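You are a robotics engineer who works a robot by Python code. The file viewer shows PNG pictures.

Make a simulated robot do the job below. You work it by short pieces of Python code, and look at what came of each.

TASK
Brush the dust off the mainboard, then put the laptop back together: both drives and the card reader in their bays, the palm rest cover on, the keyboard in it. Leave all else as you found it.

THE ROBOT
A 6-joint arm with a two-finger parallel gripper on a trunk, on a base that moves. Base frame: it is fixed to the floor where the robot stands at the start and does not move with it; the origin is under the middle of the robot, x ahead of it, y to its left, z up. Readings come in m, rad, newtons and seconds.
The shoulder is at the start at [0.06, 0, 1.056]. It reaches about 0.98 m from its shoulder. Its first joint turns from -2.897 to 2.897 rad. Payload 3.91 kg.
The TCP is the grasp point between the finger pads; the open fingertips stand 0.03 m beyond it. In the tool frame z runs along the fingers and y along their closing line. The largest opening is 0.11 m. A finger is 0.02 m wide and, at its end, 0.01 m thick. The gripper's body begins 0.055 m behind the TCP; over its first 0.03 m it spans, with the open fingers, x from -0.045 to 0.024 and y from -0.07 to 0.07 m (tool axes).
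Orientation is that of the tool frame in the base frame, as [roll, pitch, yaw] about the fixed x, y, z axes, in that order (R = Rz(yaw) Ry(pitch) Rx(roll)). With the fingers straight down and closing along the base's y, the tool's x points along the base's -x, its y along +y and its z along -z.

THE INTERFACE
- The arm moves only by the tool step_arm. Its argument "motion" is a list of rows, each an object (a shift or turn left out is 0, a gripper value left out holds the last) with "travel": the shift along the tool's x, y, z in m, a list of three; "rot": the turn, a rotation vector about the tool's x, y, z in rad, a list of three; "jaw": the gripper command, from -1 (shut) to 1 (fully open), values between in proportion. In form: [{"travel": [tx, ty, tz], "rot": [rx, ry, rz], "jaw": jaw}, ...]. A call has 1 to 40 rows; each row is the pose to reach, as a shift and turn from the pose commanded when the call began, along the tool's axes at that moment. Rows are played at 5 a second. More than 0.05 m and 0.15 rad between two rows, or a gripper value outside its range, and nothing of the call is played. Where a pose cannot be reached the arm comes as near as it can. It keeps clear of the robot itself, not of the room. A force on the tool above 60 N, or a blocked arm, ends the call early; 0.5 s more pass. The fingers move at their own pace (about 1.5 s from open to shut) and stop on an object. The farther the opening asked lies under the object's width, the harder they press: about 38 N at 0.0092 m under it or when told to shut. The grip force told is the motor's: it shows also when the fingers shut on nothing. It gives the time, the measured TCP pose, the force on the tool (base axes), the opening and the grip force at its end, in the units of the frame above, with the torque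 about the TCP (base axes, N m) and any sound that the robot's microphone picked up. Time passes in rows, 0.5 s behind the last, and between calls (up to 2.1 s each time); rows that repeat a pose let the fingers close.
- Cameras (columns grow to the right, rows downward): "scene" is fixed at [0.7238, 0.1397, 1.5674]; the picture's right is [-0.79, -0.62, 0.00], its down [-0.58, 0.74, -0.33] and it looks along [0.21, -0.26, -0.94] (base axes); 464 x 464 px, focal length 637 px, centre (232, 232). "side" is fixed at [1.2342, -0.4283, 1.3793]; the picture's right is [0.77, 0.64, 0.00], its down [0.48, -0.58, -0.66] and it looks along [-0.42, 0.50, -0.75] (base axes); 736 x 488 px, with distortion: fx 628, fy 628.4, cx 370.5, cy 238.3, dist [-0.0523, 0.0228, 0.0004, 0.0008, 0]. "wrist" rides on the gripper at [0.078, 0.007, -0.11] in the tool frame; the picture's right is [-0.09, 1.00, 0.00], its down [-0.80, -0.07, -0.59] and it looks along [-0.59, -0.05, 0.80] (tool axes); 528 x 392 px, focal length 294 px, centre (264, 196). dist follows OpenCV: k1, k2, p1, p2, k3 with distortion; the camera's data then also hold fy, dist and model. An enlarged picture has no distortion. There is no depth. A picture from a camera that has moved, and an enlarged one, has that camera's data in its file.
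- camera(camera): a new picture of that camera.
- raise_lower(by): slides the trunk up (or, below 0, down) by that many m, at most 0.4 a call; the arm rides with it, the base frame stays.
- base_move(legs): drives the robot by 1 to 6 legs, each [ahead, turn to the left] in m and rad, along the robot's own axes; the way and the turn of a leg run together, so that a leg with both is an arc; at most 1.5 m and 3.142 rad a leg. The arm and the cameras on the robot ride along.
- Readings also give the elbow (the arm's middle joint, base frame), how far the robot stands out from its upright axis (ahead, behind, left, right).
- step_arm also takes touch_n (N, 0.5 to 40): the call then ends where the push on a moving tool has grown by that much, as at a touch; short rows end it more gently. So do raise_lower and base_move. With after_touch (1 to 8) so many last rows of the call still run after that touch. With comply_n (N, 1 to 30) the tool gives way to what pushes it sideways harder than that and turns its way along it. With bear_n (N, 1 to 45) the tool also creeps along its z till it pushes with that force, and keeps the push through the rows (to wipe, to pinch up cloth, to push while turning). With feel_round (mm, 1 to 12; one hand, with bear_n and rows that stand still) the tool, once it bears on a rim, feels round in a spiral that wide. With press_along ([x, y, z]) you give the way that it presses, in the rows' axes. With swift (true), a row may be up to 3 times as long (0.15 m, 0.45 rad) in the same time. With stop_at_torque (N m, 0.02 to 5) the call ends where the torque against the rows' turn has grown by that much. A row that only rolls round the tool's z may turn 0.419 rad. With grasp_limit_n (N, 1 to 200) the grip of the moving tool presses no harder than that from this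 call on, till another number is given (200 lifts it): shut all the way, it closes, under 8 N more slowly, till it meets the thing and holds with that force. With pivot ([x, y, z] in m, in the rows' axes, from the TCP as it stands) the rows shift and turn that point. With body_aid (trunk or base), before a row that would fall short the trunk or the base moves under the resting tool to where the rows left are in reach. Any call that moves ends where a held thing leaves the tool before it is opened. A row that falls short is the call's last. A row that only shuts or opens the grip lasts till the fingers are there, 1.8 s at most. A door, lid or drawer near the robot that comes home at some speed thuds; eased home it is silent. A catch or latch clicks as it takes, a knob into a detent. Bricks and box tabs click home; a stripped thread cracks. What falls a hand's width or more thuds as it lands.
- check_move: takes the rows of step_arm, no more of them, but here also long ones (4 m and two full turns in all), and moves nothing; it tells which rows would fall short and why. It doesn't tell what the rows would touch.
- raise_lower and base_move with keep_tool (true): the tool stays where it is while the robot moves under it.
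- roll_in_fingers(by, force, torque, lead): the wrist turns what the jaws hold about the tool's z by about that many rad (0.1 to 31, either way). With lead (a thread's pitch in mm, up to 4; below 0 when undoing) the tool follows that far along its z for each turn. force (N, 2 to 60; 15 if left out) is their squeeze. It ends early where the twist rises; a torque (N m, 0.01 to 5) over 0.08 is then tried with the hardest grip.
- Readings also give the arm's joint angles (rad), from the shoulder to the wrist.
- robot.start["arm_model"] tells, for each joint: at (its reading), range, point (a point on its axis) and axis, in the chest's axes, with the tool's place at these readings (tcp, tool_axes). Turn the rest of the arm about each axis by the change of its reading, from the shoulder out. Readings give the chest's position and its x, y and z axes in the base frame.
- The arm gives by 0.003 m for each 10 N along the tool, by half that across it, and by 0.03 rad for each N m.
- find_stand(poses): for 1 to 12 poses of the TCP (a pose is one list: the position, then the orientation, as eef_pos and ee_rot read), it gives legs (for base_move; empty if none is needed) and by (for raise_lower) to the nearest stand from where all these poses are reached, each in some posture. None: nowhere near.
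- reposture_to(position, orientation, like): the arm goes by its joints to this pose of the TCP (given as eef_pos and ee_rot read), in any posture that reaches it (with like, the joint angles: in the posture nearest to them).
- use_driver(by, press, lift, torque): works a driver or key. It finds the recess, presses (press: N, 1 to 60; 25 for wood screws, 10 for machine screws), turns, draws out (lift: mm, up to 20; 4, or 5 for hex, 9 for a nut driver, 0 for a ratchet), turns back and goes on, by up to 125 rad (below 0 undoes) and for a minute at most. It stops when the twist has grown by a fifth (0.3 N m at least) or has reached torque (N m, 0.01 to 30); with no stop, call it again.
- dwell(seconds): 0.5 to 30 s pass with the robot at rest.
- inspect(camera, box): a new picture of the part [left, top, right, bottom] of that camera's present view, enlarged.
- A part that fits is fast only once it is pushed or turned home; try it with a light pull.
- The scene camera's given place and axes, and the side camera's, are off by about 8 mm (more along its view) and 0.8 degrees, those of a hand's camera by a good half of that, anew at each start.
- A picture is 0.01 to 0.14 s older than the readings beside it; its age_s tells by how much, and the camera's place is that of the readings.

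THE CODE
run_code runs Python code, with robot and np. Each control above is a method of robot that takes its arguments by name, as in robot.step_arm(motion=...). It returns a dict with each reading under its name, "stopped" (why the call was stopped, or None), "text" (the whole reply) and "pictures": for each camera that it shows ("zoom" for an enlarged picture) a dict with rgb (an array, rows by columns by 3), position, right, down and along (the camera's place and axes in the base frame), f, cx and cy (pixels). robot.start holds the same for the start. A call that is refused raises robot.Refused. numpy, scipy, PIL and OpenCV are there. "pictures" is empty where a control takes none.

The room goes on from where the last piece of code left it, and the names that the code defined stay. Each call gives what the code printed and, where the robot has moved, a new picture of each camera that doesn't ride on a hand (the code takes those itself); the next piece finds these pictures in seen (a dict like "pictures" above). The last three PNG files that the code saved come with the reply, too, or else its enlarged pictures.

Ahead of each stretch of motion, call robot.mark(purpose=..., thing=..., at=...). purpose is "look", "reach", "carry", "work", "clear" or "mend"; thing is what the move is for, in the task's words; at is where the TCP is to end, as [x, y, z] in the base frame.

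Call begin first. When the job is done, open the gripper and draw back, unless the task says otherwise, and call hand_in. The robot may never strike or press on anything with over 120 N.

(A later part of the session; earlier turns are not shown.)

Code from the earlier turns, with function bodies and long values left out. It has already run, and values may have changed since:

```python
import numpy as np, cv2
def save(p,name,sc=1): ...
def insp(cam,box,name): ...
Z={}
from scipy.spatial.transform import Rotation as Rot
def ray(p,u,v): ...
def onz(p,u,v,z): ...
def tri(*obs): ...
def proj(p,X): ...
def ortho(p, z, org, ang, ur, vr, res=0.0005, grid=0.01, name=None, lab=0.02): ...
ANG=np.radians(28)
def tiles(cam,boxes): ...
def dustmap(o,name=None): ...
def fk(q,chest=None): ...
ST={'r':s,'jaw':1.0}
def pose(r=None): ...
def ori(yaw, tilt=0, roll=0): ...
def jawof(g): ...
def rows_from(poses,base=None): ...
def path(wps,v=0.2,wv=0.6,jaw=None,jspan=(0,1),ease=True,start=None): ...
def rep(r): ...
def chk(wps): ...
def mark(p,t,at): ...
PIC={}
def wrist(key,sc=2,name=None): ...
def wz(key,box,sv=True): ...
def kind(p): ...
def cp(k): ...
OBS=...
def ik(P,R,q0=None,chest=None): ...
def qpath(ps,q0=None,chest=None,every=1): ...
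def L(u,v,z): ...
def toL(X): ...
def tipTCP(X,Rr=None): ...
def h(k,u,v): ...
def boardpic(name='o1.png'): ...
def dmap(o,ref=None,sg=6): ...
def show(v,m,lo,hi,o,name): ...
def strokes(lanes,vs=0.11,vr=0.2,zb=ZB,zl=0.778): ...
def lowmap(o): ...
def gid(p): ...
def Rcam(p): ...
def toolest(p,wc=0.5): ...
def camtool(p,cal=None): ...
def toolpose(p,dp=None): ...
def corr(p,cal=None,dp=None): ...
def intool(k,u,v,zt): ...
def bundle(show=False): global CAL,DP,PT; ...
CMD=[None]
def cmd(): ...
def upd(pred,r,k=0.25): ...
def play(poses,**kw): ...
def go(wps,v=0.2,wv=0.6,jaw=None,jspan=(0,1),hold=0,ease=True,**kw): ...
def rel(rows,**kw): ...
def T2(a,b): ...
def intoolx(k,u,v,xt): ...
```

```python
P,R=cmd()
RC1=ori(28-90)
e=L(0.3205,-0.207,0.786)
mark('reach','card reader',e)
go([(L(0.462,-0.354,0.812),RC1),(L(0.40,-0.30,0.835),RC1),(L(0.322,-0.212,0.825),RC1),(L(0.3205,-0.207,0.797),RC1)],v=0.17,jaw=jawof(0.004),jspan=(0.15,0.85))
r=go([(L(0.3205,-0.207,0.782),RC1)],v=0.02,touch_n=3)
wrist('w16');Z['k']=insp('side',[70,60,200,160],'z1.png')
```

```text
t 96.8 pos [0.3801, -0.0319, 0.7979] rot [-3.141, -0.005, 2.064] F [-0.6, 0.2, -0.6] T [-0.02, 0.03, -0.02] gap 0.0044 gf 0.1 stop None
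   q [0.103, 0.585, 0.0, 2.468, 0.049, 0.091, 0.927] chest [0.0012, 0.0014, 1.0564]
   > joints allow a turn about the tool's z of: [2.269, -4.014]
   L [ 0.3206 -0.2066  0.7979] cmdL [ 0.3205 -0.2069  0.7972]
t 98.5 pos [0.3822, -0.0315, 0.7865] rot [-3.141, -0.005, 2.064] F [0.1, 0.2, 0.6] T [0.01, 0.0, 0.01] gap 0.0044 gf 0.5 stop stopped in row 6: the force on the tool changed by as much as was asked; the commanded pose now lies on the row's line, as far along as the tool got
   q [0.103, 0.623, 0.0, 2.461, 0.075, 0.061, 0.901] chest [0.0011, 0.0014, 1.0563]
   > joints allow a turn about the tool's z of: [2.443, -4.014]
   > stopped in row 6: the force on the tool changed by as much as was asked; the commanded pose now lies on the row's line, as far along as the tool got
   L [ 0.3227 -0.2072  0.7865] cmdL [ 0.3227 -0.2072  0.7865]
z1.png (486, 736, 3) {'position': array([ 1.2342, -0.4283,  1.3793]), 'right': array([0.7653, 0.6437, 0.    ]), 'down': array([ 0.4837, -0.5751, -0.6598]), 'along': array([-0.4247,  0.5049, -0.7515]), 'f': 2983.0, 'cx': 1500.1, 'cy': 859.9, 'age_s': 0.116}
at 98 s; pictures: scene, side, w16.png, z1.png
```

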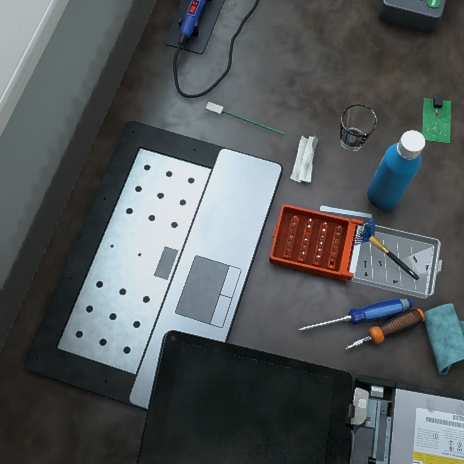

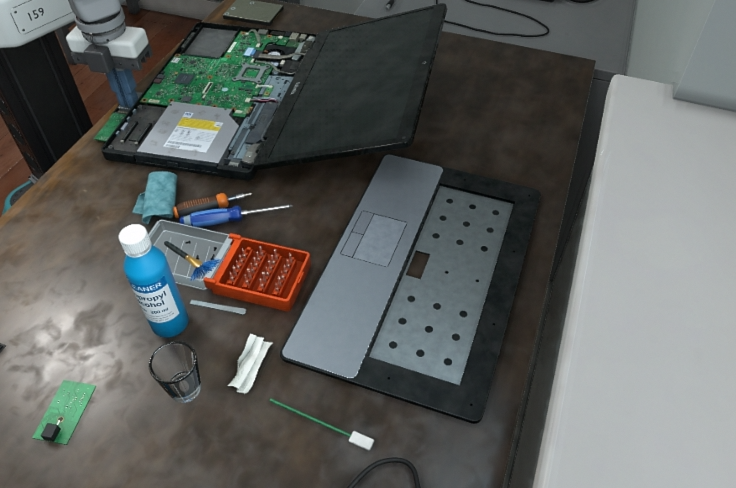

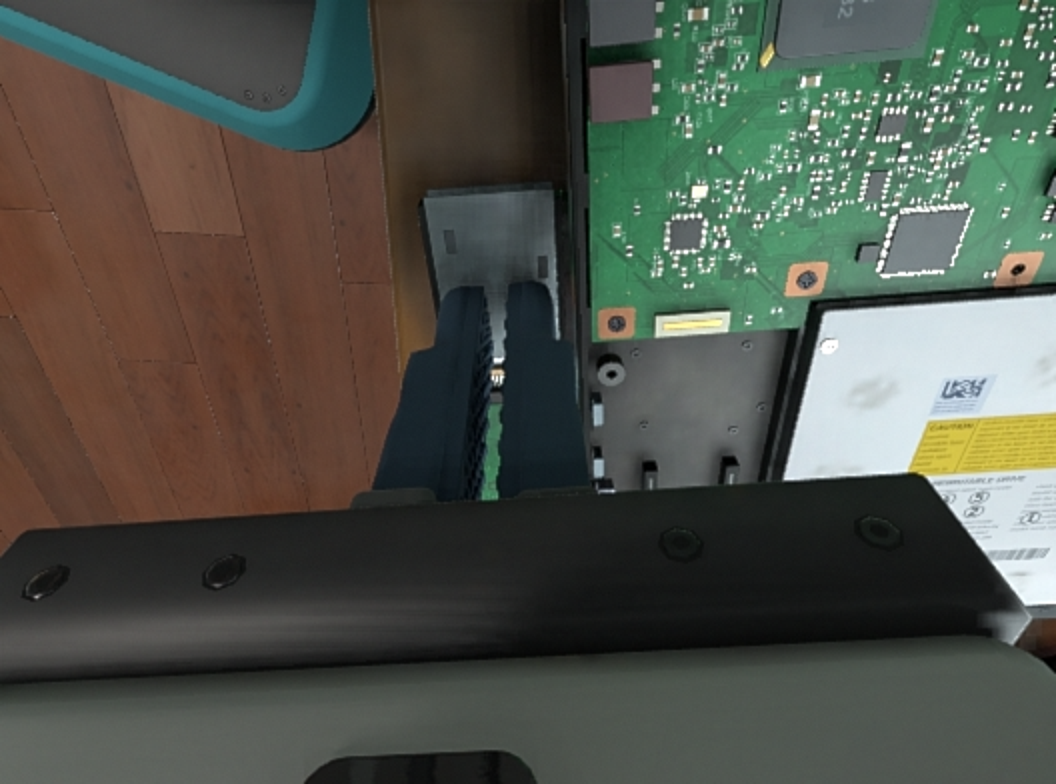

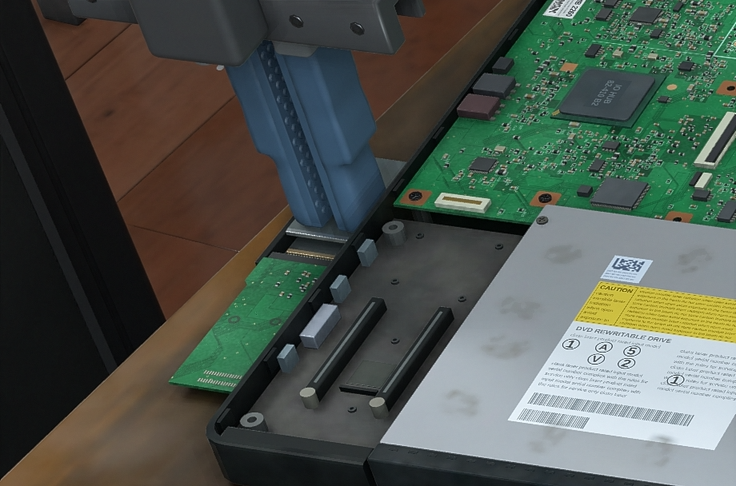

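```python
P,R=cmd()
mark('work','card reader',P+R@[0,-0.0095,0])
r=rel([([0,0,0],),([0,0,0],),([0,-0.002,0],),([0,-0.005,0],),([0,-0.008,0],),([0,-0.0095,0],)],bear_n=4)
CMD[0]=(pose()[0],R)
wrist('w17');Z['k']=insp('side',[70,60,200,160],'z1.png');PIC['zk17']=Z['k']
```

```text
t 100.0 pos [0.3734, -0.0352, 0.7861] rot [3.14, -0.003, 2.064] F [1.6, 1.5, 4.3] T [-0.02, -0.04, 0.04] gap 0.0044 gf 0.0 stop None
   q [0.117, 0.62, 0.0, 2.482, 0.106, 0.042, 0.855] chest [0.001, 0.0014, 1.0563]
   > joints allow a turn about the tool's z of: [2.618, -4.014]
   L [ 0.3132 -0.2064  0.7861] cmdL [ 0.3132 -0.2073  0.7865]
z1.png (486, 736, 3) {'position': array([ 1.2342, -0.4283,  1.3793]), 'right': array([0.7653, 0.6437, 0.    ]), 'down': array([ 0.4837, -0.5751, -0.6598]), 'along': array([-0.4247,  0.5049, -0.7515]), 'f': 2983.0, 'cx': 1500.1, 'cy': 859.9, 'age_s': 0.104}
at 100 s; pictures: scene, side, w17.png, z1.png
```

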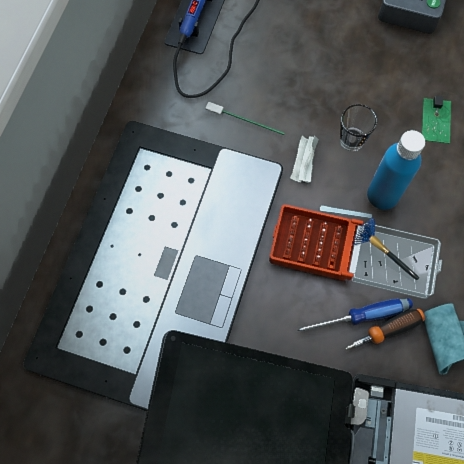

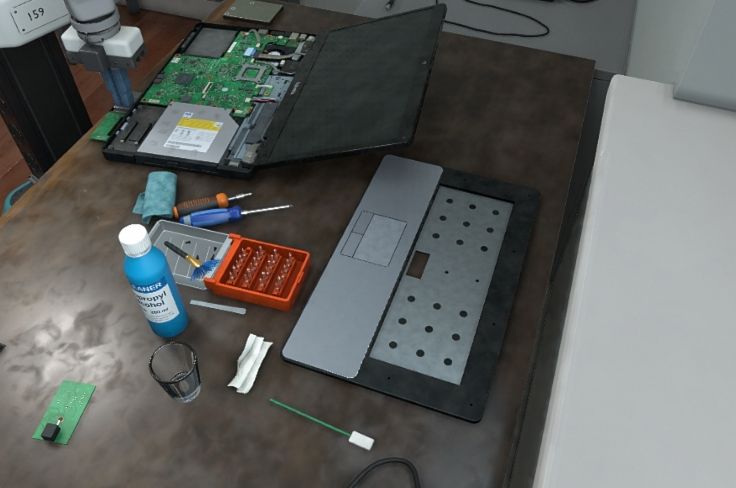

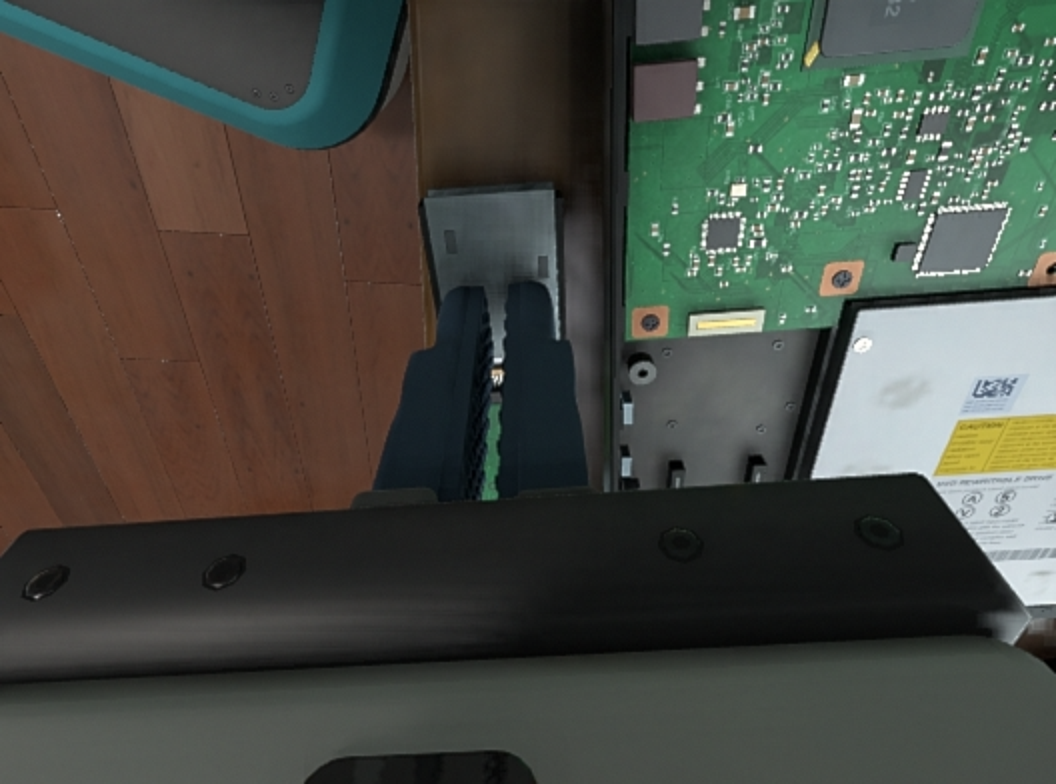

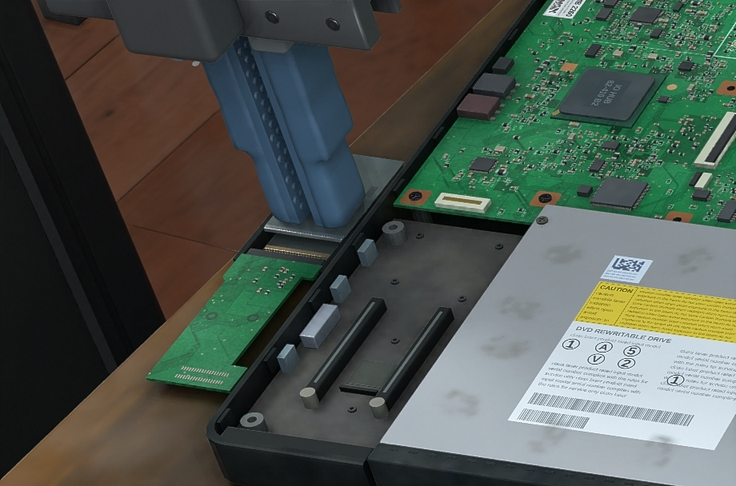

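```python
for uv in [(146,378),(230,391),(247,367),(303,277),(243,254)]: print(toL(onz(cp('zk17'),*uv,0.756)))
P,R=cmd()
GC=L(0.3105,-0.2625,0.7825)
mark('reach','card reader',GC)
go([(P+[0,0,0.009],RC1),(L(0.3105,-0.25,0.797),RC1),(L(0.3105,-0.2625,0.791),RC1)],v=0.08,jaw=jawof(0.030),jspan=(0.15,0.7),hold=1)
wz('w18a',[170,40,350,250]);Z['k']=insp('side',[70,80,170,160],'z1.png')
```

```text
[ 0.2986 -0.3023  0.756 ]
[ 0.3285 -0.3027  0.756 ]
[ 0.3281 -0.2904  0.756 ]
[ 0.324  -0.2428  0.756 ]
[ 0.2982 -0.2354  0.756 ]
t 101.6 pos [0.3955, -0.0875, 0.7901] rot [3.141, -0.003, 2.057] F [0.7, 0.0, -0.2] T [0.01, 0.01, -0.01] gap 0.0299 gf 0.0 stop None
   q [0.257, 0.625, 0.0, 2.395, 0.038, 0.124, 0.791] chest [0.0011, 0.0014, 1.0564]
   > joints allow a turn about the tool's z of: [2.269, -3.84]
   L [ 0.3081 -0.2629  0.7901] cmdL [ 0.3099 -0.2626  0.7908]
z1.png (486, 736, 3) {'position': array([ 1.2342, -0.4283,  1.3793]), 'right': array([0.7653, 0.6437, 0.    ]), 'down': array([ 0.4837, -0.5751, -0.6598]), 'along': array([-0.4247,  0.5049, -0.7515]), 'f': 3735.6, 'cx': 1875.7, 'cy': 955.2, 'age_s': 0.136}
at 102 s; pictures: scene, side, w18a.png, z1.png
```

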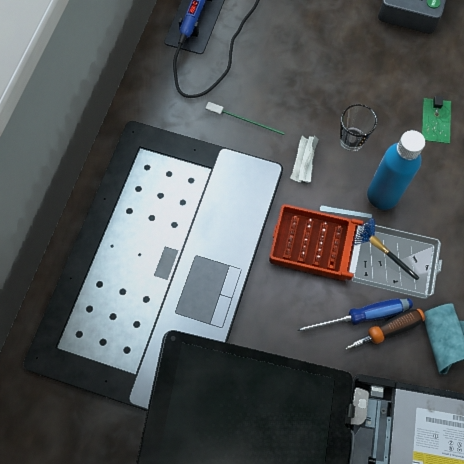

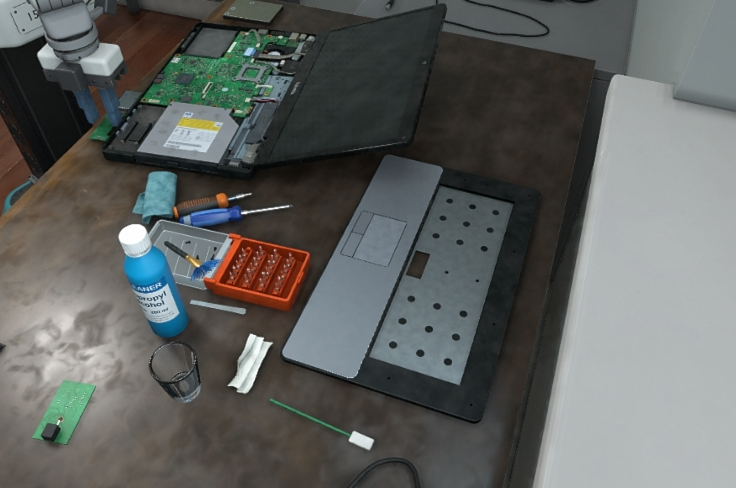

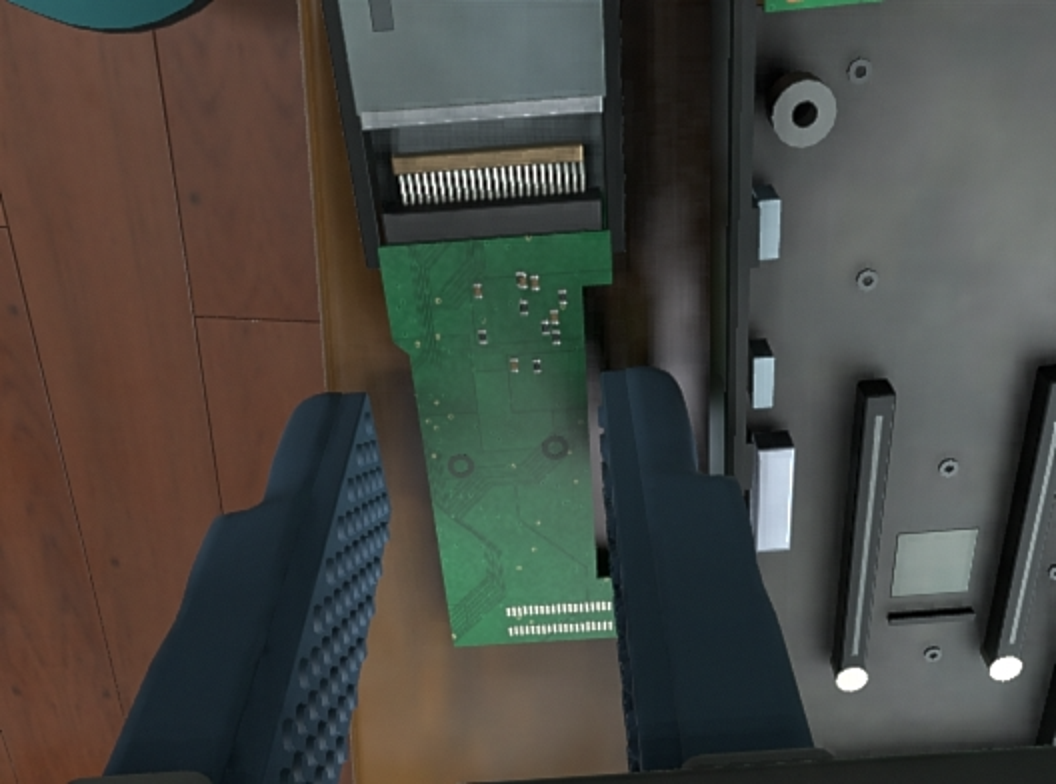

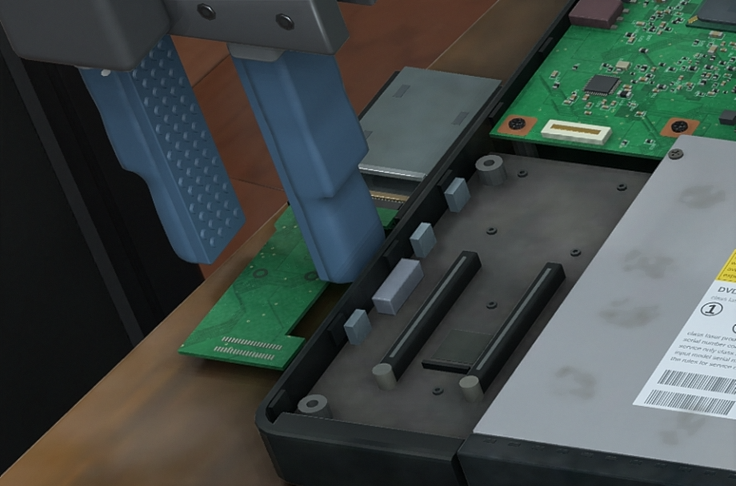

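```python
P,R=toolpose(PIC['w18a']);zt=P[2]-0.756;print(zt)
pts={n:intool('w18a',*uv,zt) for n,uv in {'f1':(409,356),'f2':(454,646),'b1':(582,286),'b2':(596,578)}.items()};print(pts)
yc=np.mean([v[1] for v in pts.values()]);print(yc)
dz=zt+0.0035-0.03
r=rel([([0,yc,0.001],),([0,yc,dz*0.6],),([0,yc,dz],)],touch_n=4)
if not r['stopped']: r=rel([([0,0,0],None,-1)],grasp_limit_n=25)
wz('w19a',[170,40,350,250]);Z['k']=insp('side',[70,80,170,160],'z1.png')
```

```text
0.03401697605381293
{'f1': array([ 0.0126, -0.0101,  0.034 ]), 'f2': array([-0.0393, -0.0109,  0.034 ]), 'b1': array([0.0205, 0.0141, 0.034 ]), 'b2': array([-0.0274,  0.0133,  0.034 ])}
0.0015893435766143878
t 102.6 pos [0.3974, -0.0855, 0.7819] rot [3.141, -0.005, 2.057] F [-0.5, 0.4, 0.0] T [0.0, -0.01, 0.0] gap 0.0299 gf 0.1 stop None
   q [0.255, 0.649, 0.0, 2.386, 0.042, 0.108, 0.791] chest [0.0013, 0.0014, 1.0564]
   > joints allow a turn about the tool's z of: [2.269, -3.84]
   L [ 0.3107 -0.2621  0.7819] cmdL [ 0.3113 -0.2625  0.7829]
t 103.5 pos [0.3977, -0.0854, 0.7818] rot [3.141, -0.005, 2.057] F [-0.6, -0.1, -0.1] T [-0.03, -0.03, 0.02] gap 0.0231 gf 22.0 stop None
   q [0.253, 0.651, 0.0, 2.386, 0.04, 0.108, 0.792] chest [0.0012, 0.0014, 1.0564]
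   > mean force: [0.17, -0.11, -0.02]
   > joints allow a turn about the tool's z of: [2.269, -3.84]
   L [ 0.3111 -0.2621  0.7818] cmdL [ 0.3112 -0.2624  0.7826]
z1.png (486, 736, 3) {'position': array([ 1.2342, -0.4283,  1.3793]), 'right': array([0.7653, 0.6437, 0.    ]), 'down': array([ 0.4837, -0.5751, -0.6598]), 'along': array([-0.4247,  0.5049, -0.7515]), 'f': 3735.6, 'cx': 1875.7, 'cy': 955.2, 'age_s': 0.108}
at 104 s; pictures: scene, side, w19a.png, z1.png
```

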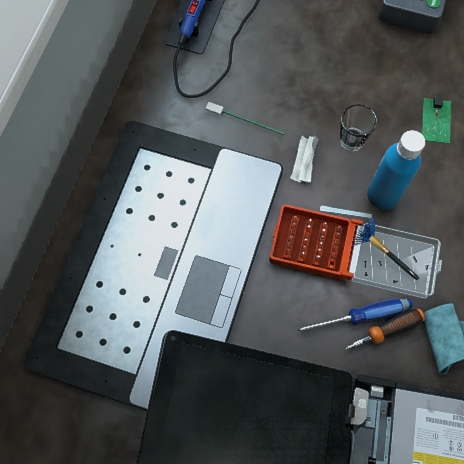

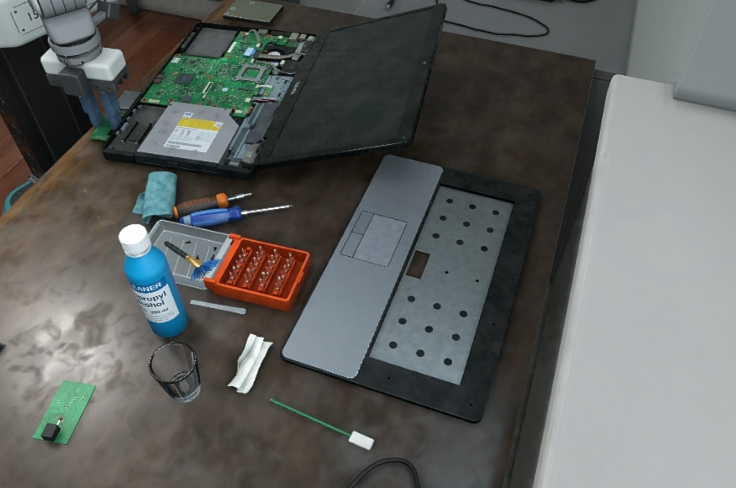

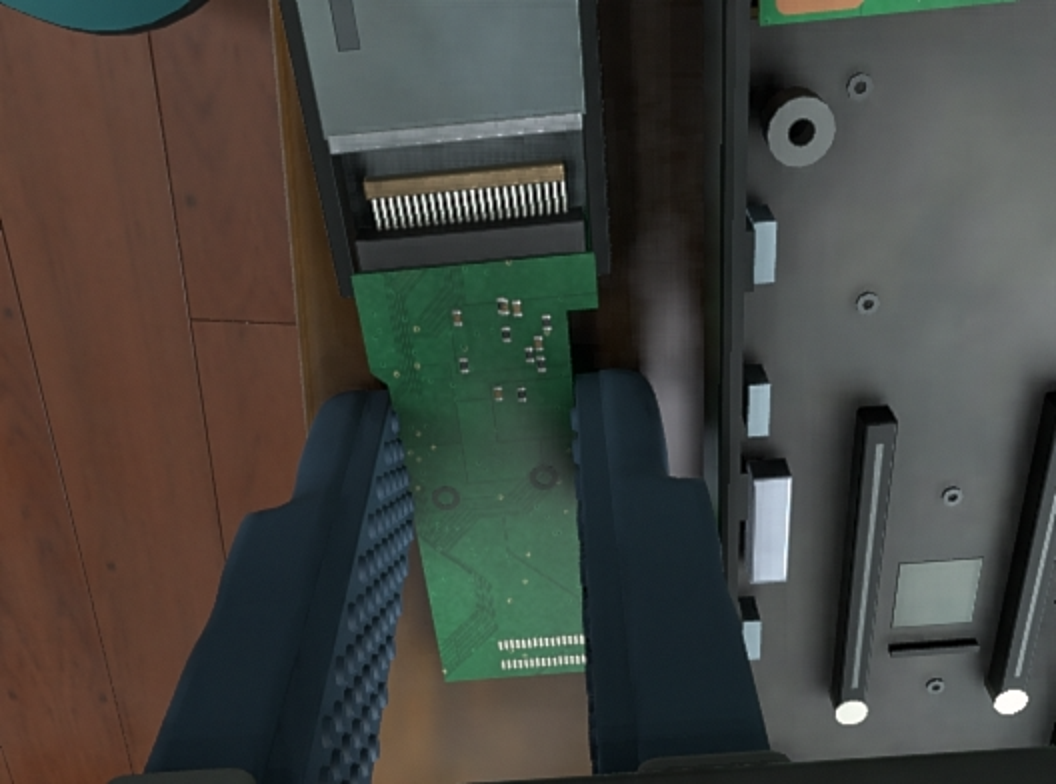

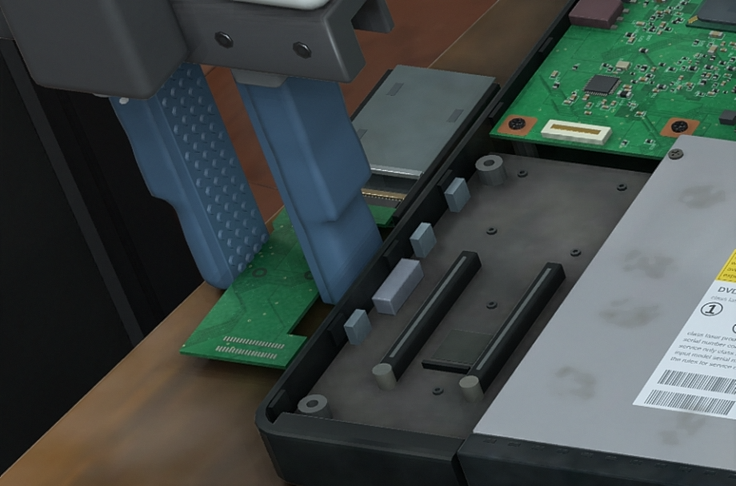

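```python
P,R=cmd()
RC2=ori(118)
mark('carry','card reader',L(0.3735,-0.2405,0.797))
ps=path([(P+[0,0,0.03],R),(L(0.335,-0.258,0.828),ori(-30)),(L(0.36,-0.25,0.832),ori(28)),(L(0.372,-0.243,0.828),ori(86)),(L(0.3735,-0.2405,0.818),RC2),(L(0.3735,-0.2405,0.808),RC2)],v=0.08,wv=0.62,start=(P,R))
qpath(ps,every=5);print(len(ps))
r=play(ps+[ps[-1]])
wrist('w20');wz('w20a',[150,0,370,250]);Z['k']=insp('side',[90,80,200,170],'z1.png');PIC['zk20']=Z['k']
```

```text
0 [ 0.398 -0.086  0.789] [0.25 0.63 0.   2.39 0.01 0.12 0.82] 0.0
5 [ 0.408 -0.078  0.825] [0.22 0.53 0.   2.38 0.   0.23 0.57] 0.0
10 [ 0.424 -0.064  0.83 ] [0.18 0.53 0.   2.35 0.   0.26 0.04] 0.0
15 [ 0.433 -0.054  0.832] [ 0.15  0.53  0.    2.32  0.    0.28 -0.47] 0.0
20 [ 0.439 -0.047  0.831] [ 0.13  0.54  0.    2.31  0.    0.29 -0.96] 0.0
25 [ 0.442 -0.041  0.829] [ 0.11  0.55  0.    2.3   0.    0.29 -1.49] 0.0
30 [ 0.443 -0.037  0.823] [ 0.1   0.57  0.    2.3   0.    0.27 -2.09] 0.0
33 [ 0.443 -0.037  0.808] [ 0.1   0.61  0.    2.3   0.    0.24 -2.16] 0.0
34
t 110.8 pos [0.4418, -0.0385, 0.8086] rot [-3.138, 0.003, -1.078] F [0.2, 0.9, 0.3] T [0.06, -0.01, 0.01] gap 0.0231 gf 22.0 stop None
   q [0.099, 0.604, 0.0, 2.295, 0.01, 0.241, -2.171] chest [0.0011, 0.0015, 1.0564]
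   > joints allow a turn about the tool's z of: [5.236, -0.873]
   L [ 0.372  -0.2414  0.8086] cmdL [ 0.3731 -0.2407  0.8082]
z1.png (486, 736, 3) {'position': array([ 1.2342, -0.4283,  1.3793]), 'right': array([0.7653, 0.6437, 0.    ]), 'down': array([ 0.4837, -0.5751, -0.6598]), 'along': array([-0.4247,  0.5049, -0.7515]), 'f': 3327.8, 'cx': 1575.7, 'cy': 850.0, 'age_s': 0.114}
at 111 s; pictures: scene, side, w20.png, w20a.png, z1.png
```

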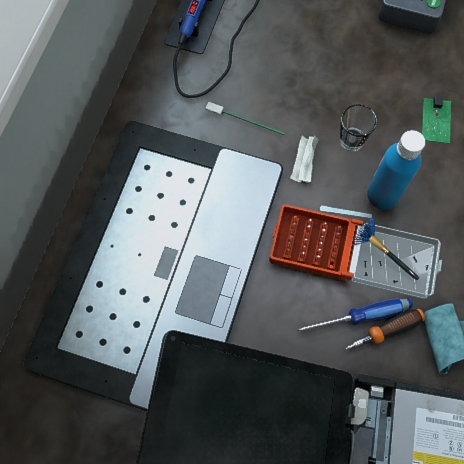

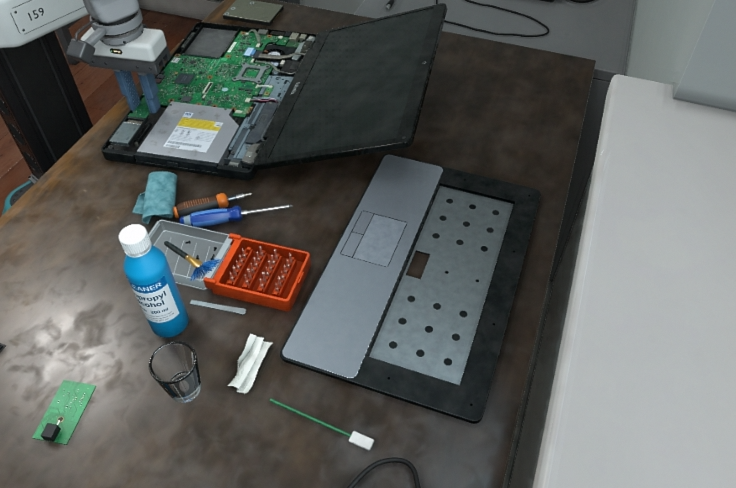

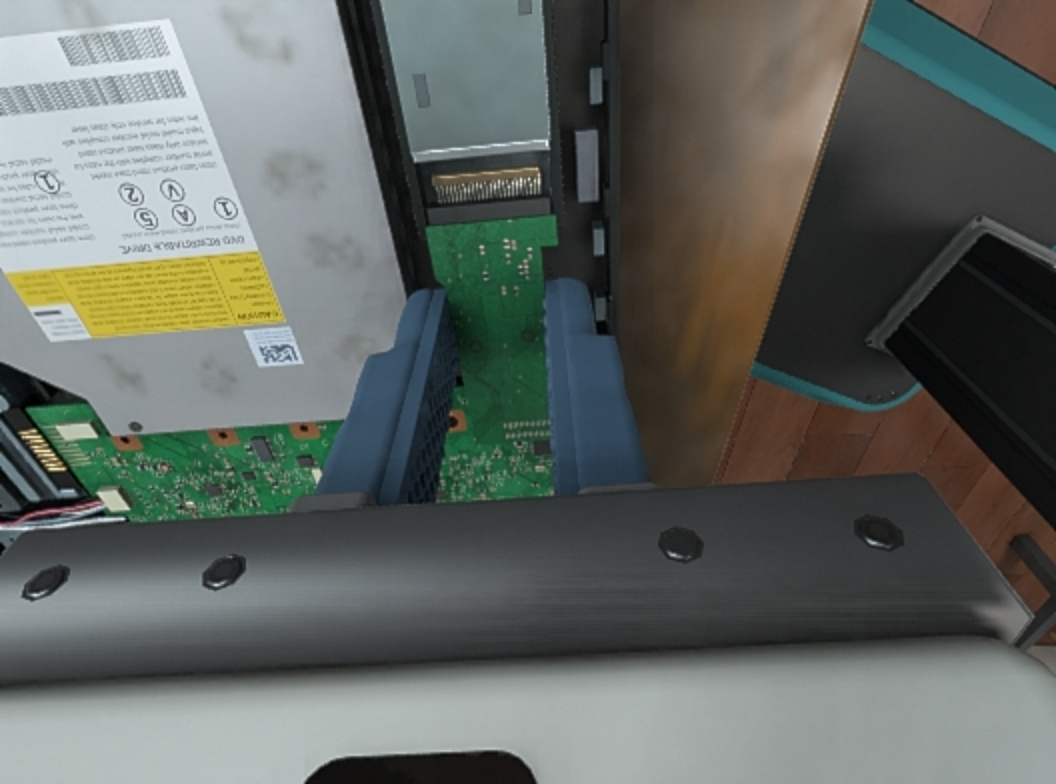

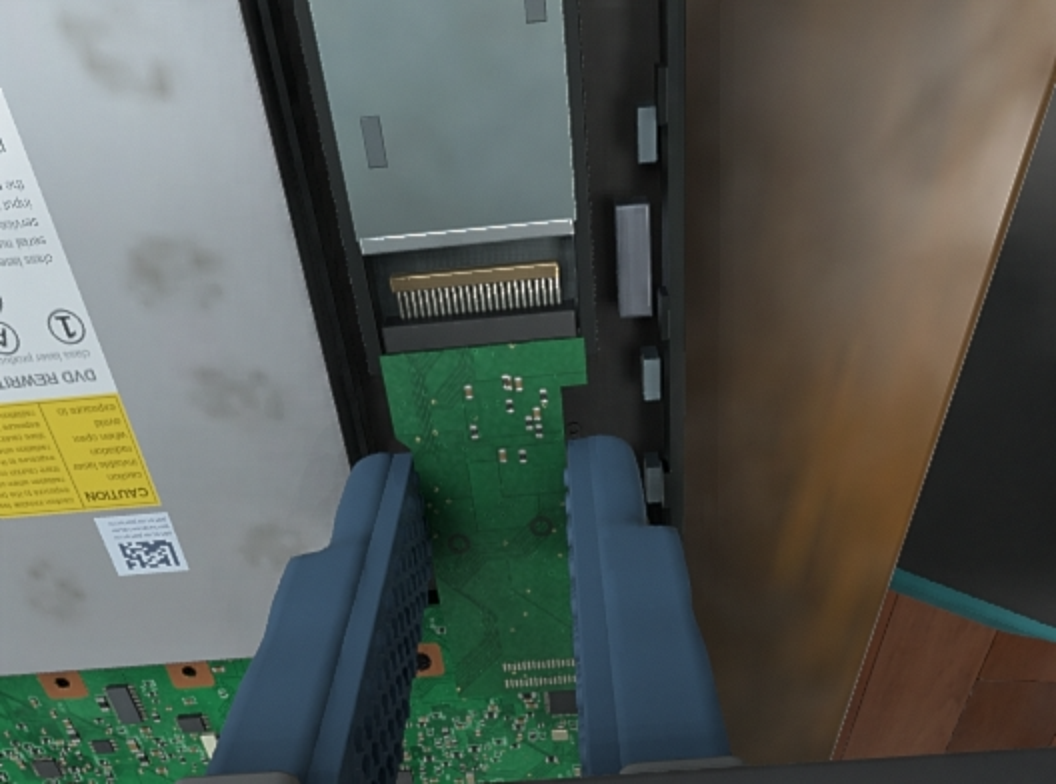

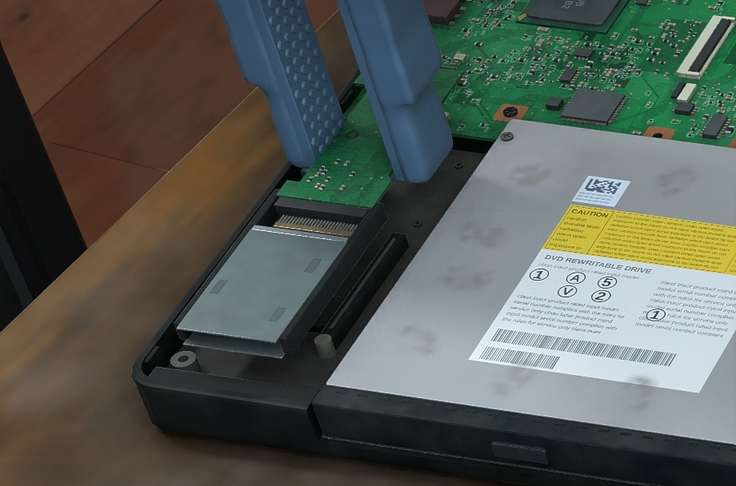

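```python
OBS['bs2'].append(h('w20a',422,661))
OBS['hC']=[h('w12a',396,243),h('w20a',189,671),('zk20',658,135)]
OBS['hD']=[h('w12a',562,226),h('w20a',62,682)]
OBS['dv1b']=[h('w20a',67,326),('zk20',539,274)]
OBS['dvAb']=[h('w20',184,214),('zk20',579,281)]
OBS['dv2b']=[h('w20',132,193),('zk20',601,296)]
OBS['r20a']=[h('w20a',373,141),('zk20',313,265)];OBS['r20b']=[h('w20a',584,337),('zk20',277,196)];OBS['r20c']=[h('w20a',379,355),('zk20',372,207)]
OBS['r20d']=[h('w20a',514,383),('zk20',315,172)] if False else OBS['r20a']
del OBS['r20d']
OBS['boss'].append(('zk20',183,359));OBS['pin2'].append(('zk20',322,340))
bundle()
for n in ['r20a','r20b','r20c','dv1b','boss','pin1','pin2','bs2']: print(n,toL(PT[n]))
P,R=toolpose(PIC['w20']);print('tool',toL(P),Rot.from_matrix(R).as_euler('xyz',degrees=True))
zt=np.mean([PT[n][2] for n in ['r20a','r20b','r20c']])
for uv in [(176,329),(279,339),(251,230),(345,240)]: print('cage',toL(onz(cp('zk20'),*uv,zt)))
for uv in [(503,667),(505,684),(573,663),(443,693)]: print('pins',toL(onz(cp('w20a'),uv[0]/2,uv[1]/2,zt)))
for uv in [(954,152),(977,152),(962,252),(975,252)]: print('socket',toL(onz(cp('w4a'),uv[0]/2,uv[1]/2,0.768)))
for uv in [(657,327),(727,323)]: print('socket17',toL(onz(cp('w16'),uv[0]/2,uv[1]/2,0.768)))
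print('wall inner',T2(h('w4a',102,130),('zd',189,383)),T2(h('w4a',147,483),('zd',375,409)))
```

```text
cal [[ 0.0062 -0.0015  0.0047 -0.0038  0.0055  0.0013]
 [-0.0026 -0.0032 -0.0003  0.002   0.0033  0.0024]
 [-0.0029 -0.0002 -0.0042  0.0051 -0.0044  0.0036]] finger [0.0096 0.0299 0.001 ] cost 37.554201450759166
worst mm [(('pcb1', 'C0'), 1.1), (('disc', 'w12'), 1.0), (('collar', 'zf'), 0.9), (('boss', 'w5'), 0.8), (('yel', 'w1b'), 0.8), (('ortip', 'w1'), 0.8)] median 0.12084959499255697
r20a [ 0.3823 -0.2969  0.7833]
r20b [ 0.3571 -0.2688  0.7824]
r20c [ 0.387  -0.2689  0.7832]
dv1b [ 0.4372 -0.2731  0.7705]
boss [ 0.35   -0.3236  0.7652]
pin1 [ 0.3608 -0.3075  0.765 ]
pin2 [ 0.3849 -0.3077  0.7651]
bs2 [ 0.3938 -0.1976  0.7663]
tool [ 0.3727 -0.2409  0.8082] [-179.8452    0.187   -61.8426]
cage [ 0.3574 -0.3305  0.7829]
cage [ 0.3874 -0.3285  0.7829]
cage [ 0.3575 -0.2856  0.7829]
cage [ 0.3859 -0.2842  0.7829]
pins [ 0.3753 -0.2084  0.7829]
pins [ 0.3753 -0.2042  0.7829]
pins [ 0.3624 -0.2083  0.7829]
pins [ 0.3872 -0.203   0.7829]
socket [ 0.3608 -0.2074  0.768 ]
socket [ 0.3611 -0.2041  0.768 ]
socket [ 0.3746 -0.2074  0.768 ]
socket [ 0.3747 -0.2055  0.768 ]
socket17 [ 0.3608 -0.2057  0.768 ]
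socket17 [ 0.3776 -0.206   0.768 ]
wall inner (array([ 0.347 , -0.3319,  0.7683]), [0.0002, 0.0002]) (array([ 0.3972, -0.3318,  0.7687]), [0.0001, 0.0001])
at 111 s; pictures: none, as the robot has not moved
```

```python
r=rel([([0,-0.0005,0.004],),([0,-0.0005,0.008],),([0,-0.0005,0.011],),([0,-0.0005,0.013],),([0,-0.0005,0.015],),([0,-0.0005,0.017],)],touch_n=5)
wz('w21a',[150,0,370,250]);Z['k']=insp('side',[90,80,200,170],'z1.png');PIC['zk21']=Z['k']
```

```text
t 112.4 pos [0.4438, -0.0379, 0.7975] rot [-3.138, 0.001, -1.078] F [0.2, 1.3, 0.9] T [-0.01, 0.0, 0.05] gap 0.0231 gf 21.6 stop stopped in row 6: the force on the tool changed by as much as was asked; the commanded pose now lies on the row's line, as far along as the tool got
   q [0.099, 0.635, 0.0, 2.288, 0.007, 0.218, -2.168] chest [0.0012, 0.0015, 1.0563]
   > joints allow a turn about the tool's z of: [5.236, -0.873]
   > heard: snap
   > stopped in row 6: the force on the tool changed by as much as was asked; the commanded pose now lies on the row's line, as far along as the tool got
   L [ 0.3741 -0.2418  0.7975] cmdL [ 0.3741 -0.2418  0.7975]
z1.png (486, 736, 3) {'position': array([ 1.2342, -0.4283,  1.3793]), 'right': array([0.7653, 0.6437, 0.    ]), 'down': array([ 0.4837, -0.5751, -0.6598]), 'along': array([-0.4247,  0.5049, -0.7515]), 'f': 3327.8, 'cx': 1575.7, 'cy': 850.0, 'age_s': 0.106}
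at 112 s; pictures: scene, side, w21a.png, z1.png
```

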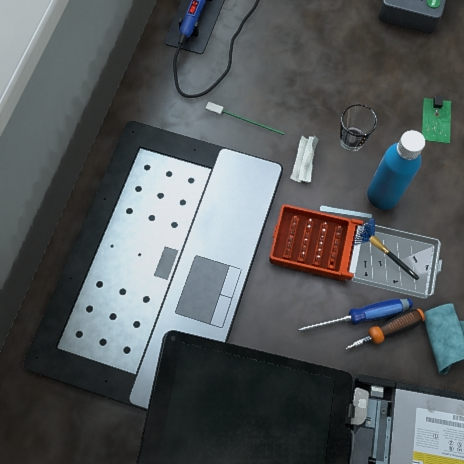

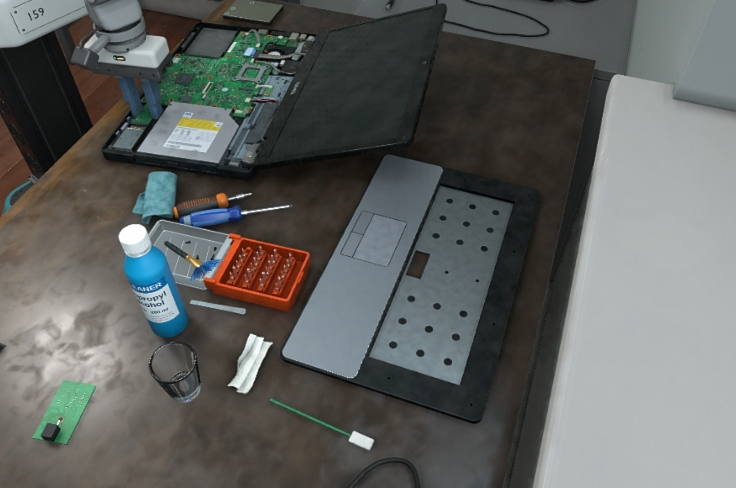

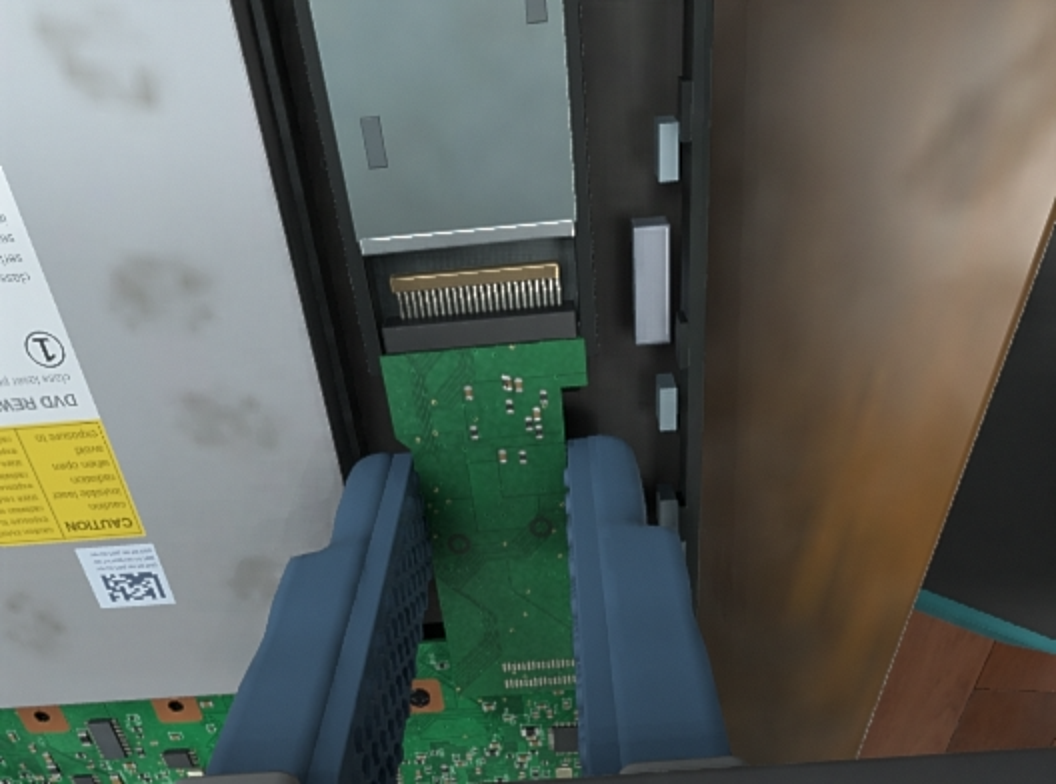

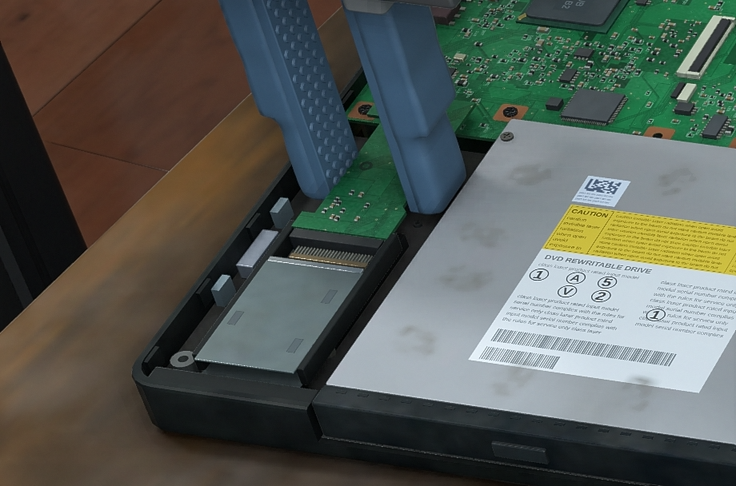

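```python
Z['k']=insp('side',[130,95,250,175],'z1.png');PIC['zk21b']=Z['k']
wz('w21b',[0,0,200,230])
PIC['w17'];save(PIC['w17'],'o1.png',2)
```

```text
z1.png (486, 736, 3) {'position': array([ 1.2342, -0.4283,  1.3793]), 'right': array([0.7653, 0.6437, 0.    ]), 'down': array([ 0.4837, -0.5751, -0.6598]), 'along': array([-0.4247,  0.5049, -0.7515]), 'f': 3755.0, 'cx': 1456.0, 'cy': 865.4, 'age_s': 0.106}
at 112 s; pictures: z1.png, w21b.png, o1.png
```

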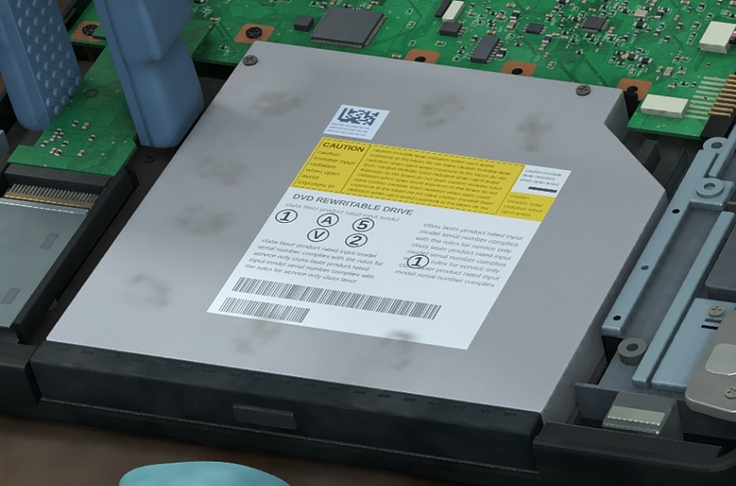

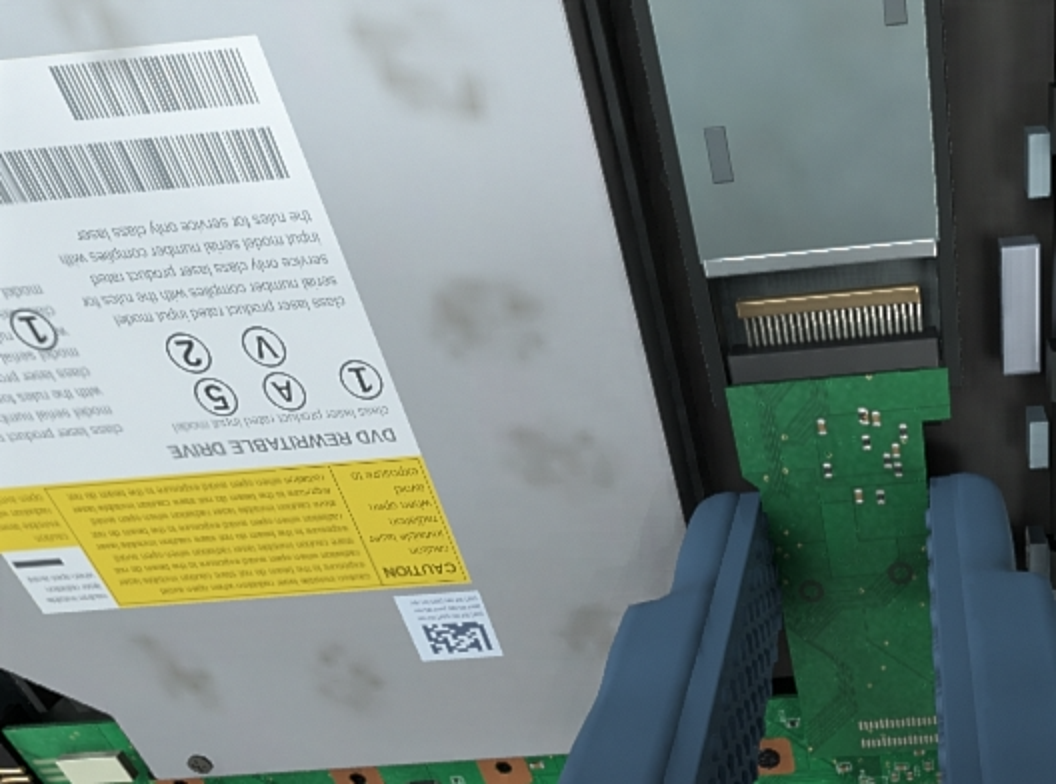

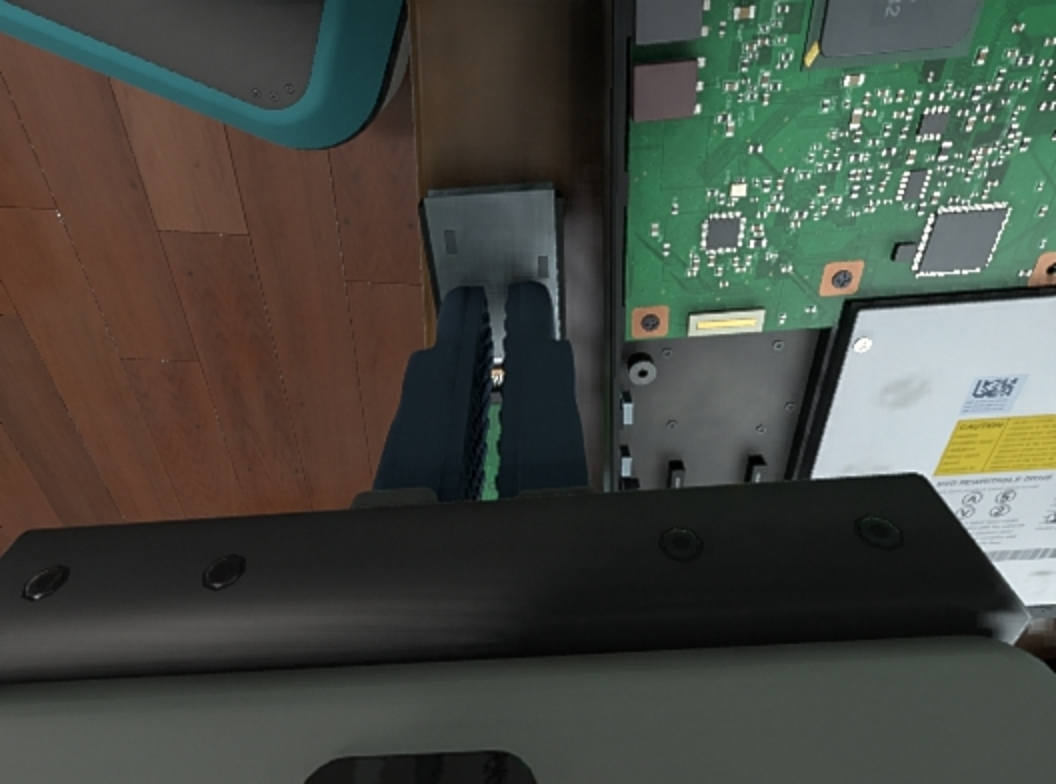

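```python
OBS['dv1b']+=[h('w21b',361,380),('zk21b',286,216)]
OBS['dv2b']+=[h('w21b',188,353),('zk21b',356,240)]
OBS['dv3b']=[h('w21b',35,330),('zk21b',418,261),h('w15',529,20)]
OBS['dvs2b']=[h('w21b',200,765),('zk21b',583,90),h('w20',135,427),('zk15b',372,157)]
OBS['dvs1b']=[('zk21b',249,61),h('w17',863,345),h('w16',829,346)]
OBS['dvlb']=[h('w21b',258,36),('zk21b',207,311),h('w15',335,204)]
OBS['dvlc']=[('zk21b',467,349),h('w15',662,175)]
OBS['dvD']=[('zk21b',541,413),h('w15',778,246)]
OBS['dvF']=[('zk21b',47,340),h('w15',214,293)]
OBS['bs2']+=[h('w21b',768,757),h('w17',842,278),h('w16',807,279),('zk21b',252,33)]
OBS['bs1']+=[h('w17',650,322),h('w16',617,323)];OBS['boss2']+=[h('w17',642,372),h('w16',611,374)]
OBS['hC'].append(h('w21b',503,767));OBS['pin2'].append(h('w15',120,194));OBS['pin1'].append(h('w15',16,203));OBS['boss'].append(h('w15',13,272))
bundle()
for n in ['dv1b','dv2b','dv3b','dvs2b','dvs1b','dvlb','dvlc','dvD','dvF','boss','bs2','hA','dvds1','dvds2','dvd1','dvdA','dvdR']: print(n,toL(PT[n]))
```

```text
cal [[ 0.0062 -0.0013  0.0048 -0.0034  0.0055  0.0016]
 [-0.0032 -0.0031 -0.0008  0.002   0.0042  0.0025]
 [-0.0028 -0.0003 -0.0045  0.0052 -0.0047  0.0042]] finger [0.0096 0.0298 0.0009] cost 44.18208301477858
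worst mm [(('pcb1', 'C0'), 1.1), (('disc', 'w12'), 1.0), (('collar', 'zf'), 0.9), (('yel', 'w1b'), 0.8), (('boss', 'w5'), 0.8), (('ortip', 'w1'), 0.8)] median 0.12232720469753018
dv1b [ 0.4373 -0.273   0.7703]
dv2b [ 0.4587 -0.2785  0.7703]
dv3b [ 0.4771 -0.283   0.7703]
dvs2b [ 0.4932 -0.2079  0.7707]
dvs1b [ 0.4013 -0.2142  0.7704]
dvlb [ 0.433  -0.3122  0.7702]
dvlc [ 0.502  -0.3124  0.7704]
dvD [ 0.5283 -0.3306  0.7701]
dvF [ 0.3989 -0.3304  0.7701]
boss [ 0.3501 -0.3235  0.7651]
bs2 [ 0.3941 -0.1976  0.7665]
hA [ 0.4317 -0.1223  0.766 ]
dvds1 [ 0.2983 -0.3827  0.763 ]
dvds2 [ 0.3904 -0.3851  0.7632]
dvd1 [ 0.368  -0.4583  0.7627]
dvdA [ 0.4004 -0.3829  0.7626]
dvdR [ 0.2964 -0.3735  0.7625]
at 112 s; pictures: none, as the robot has not moved
```

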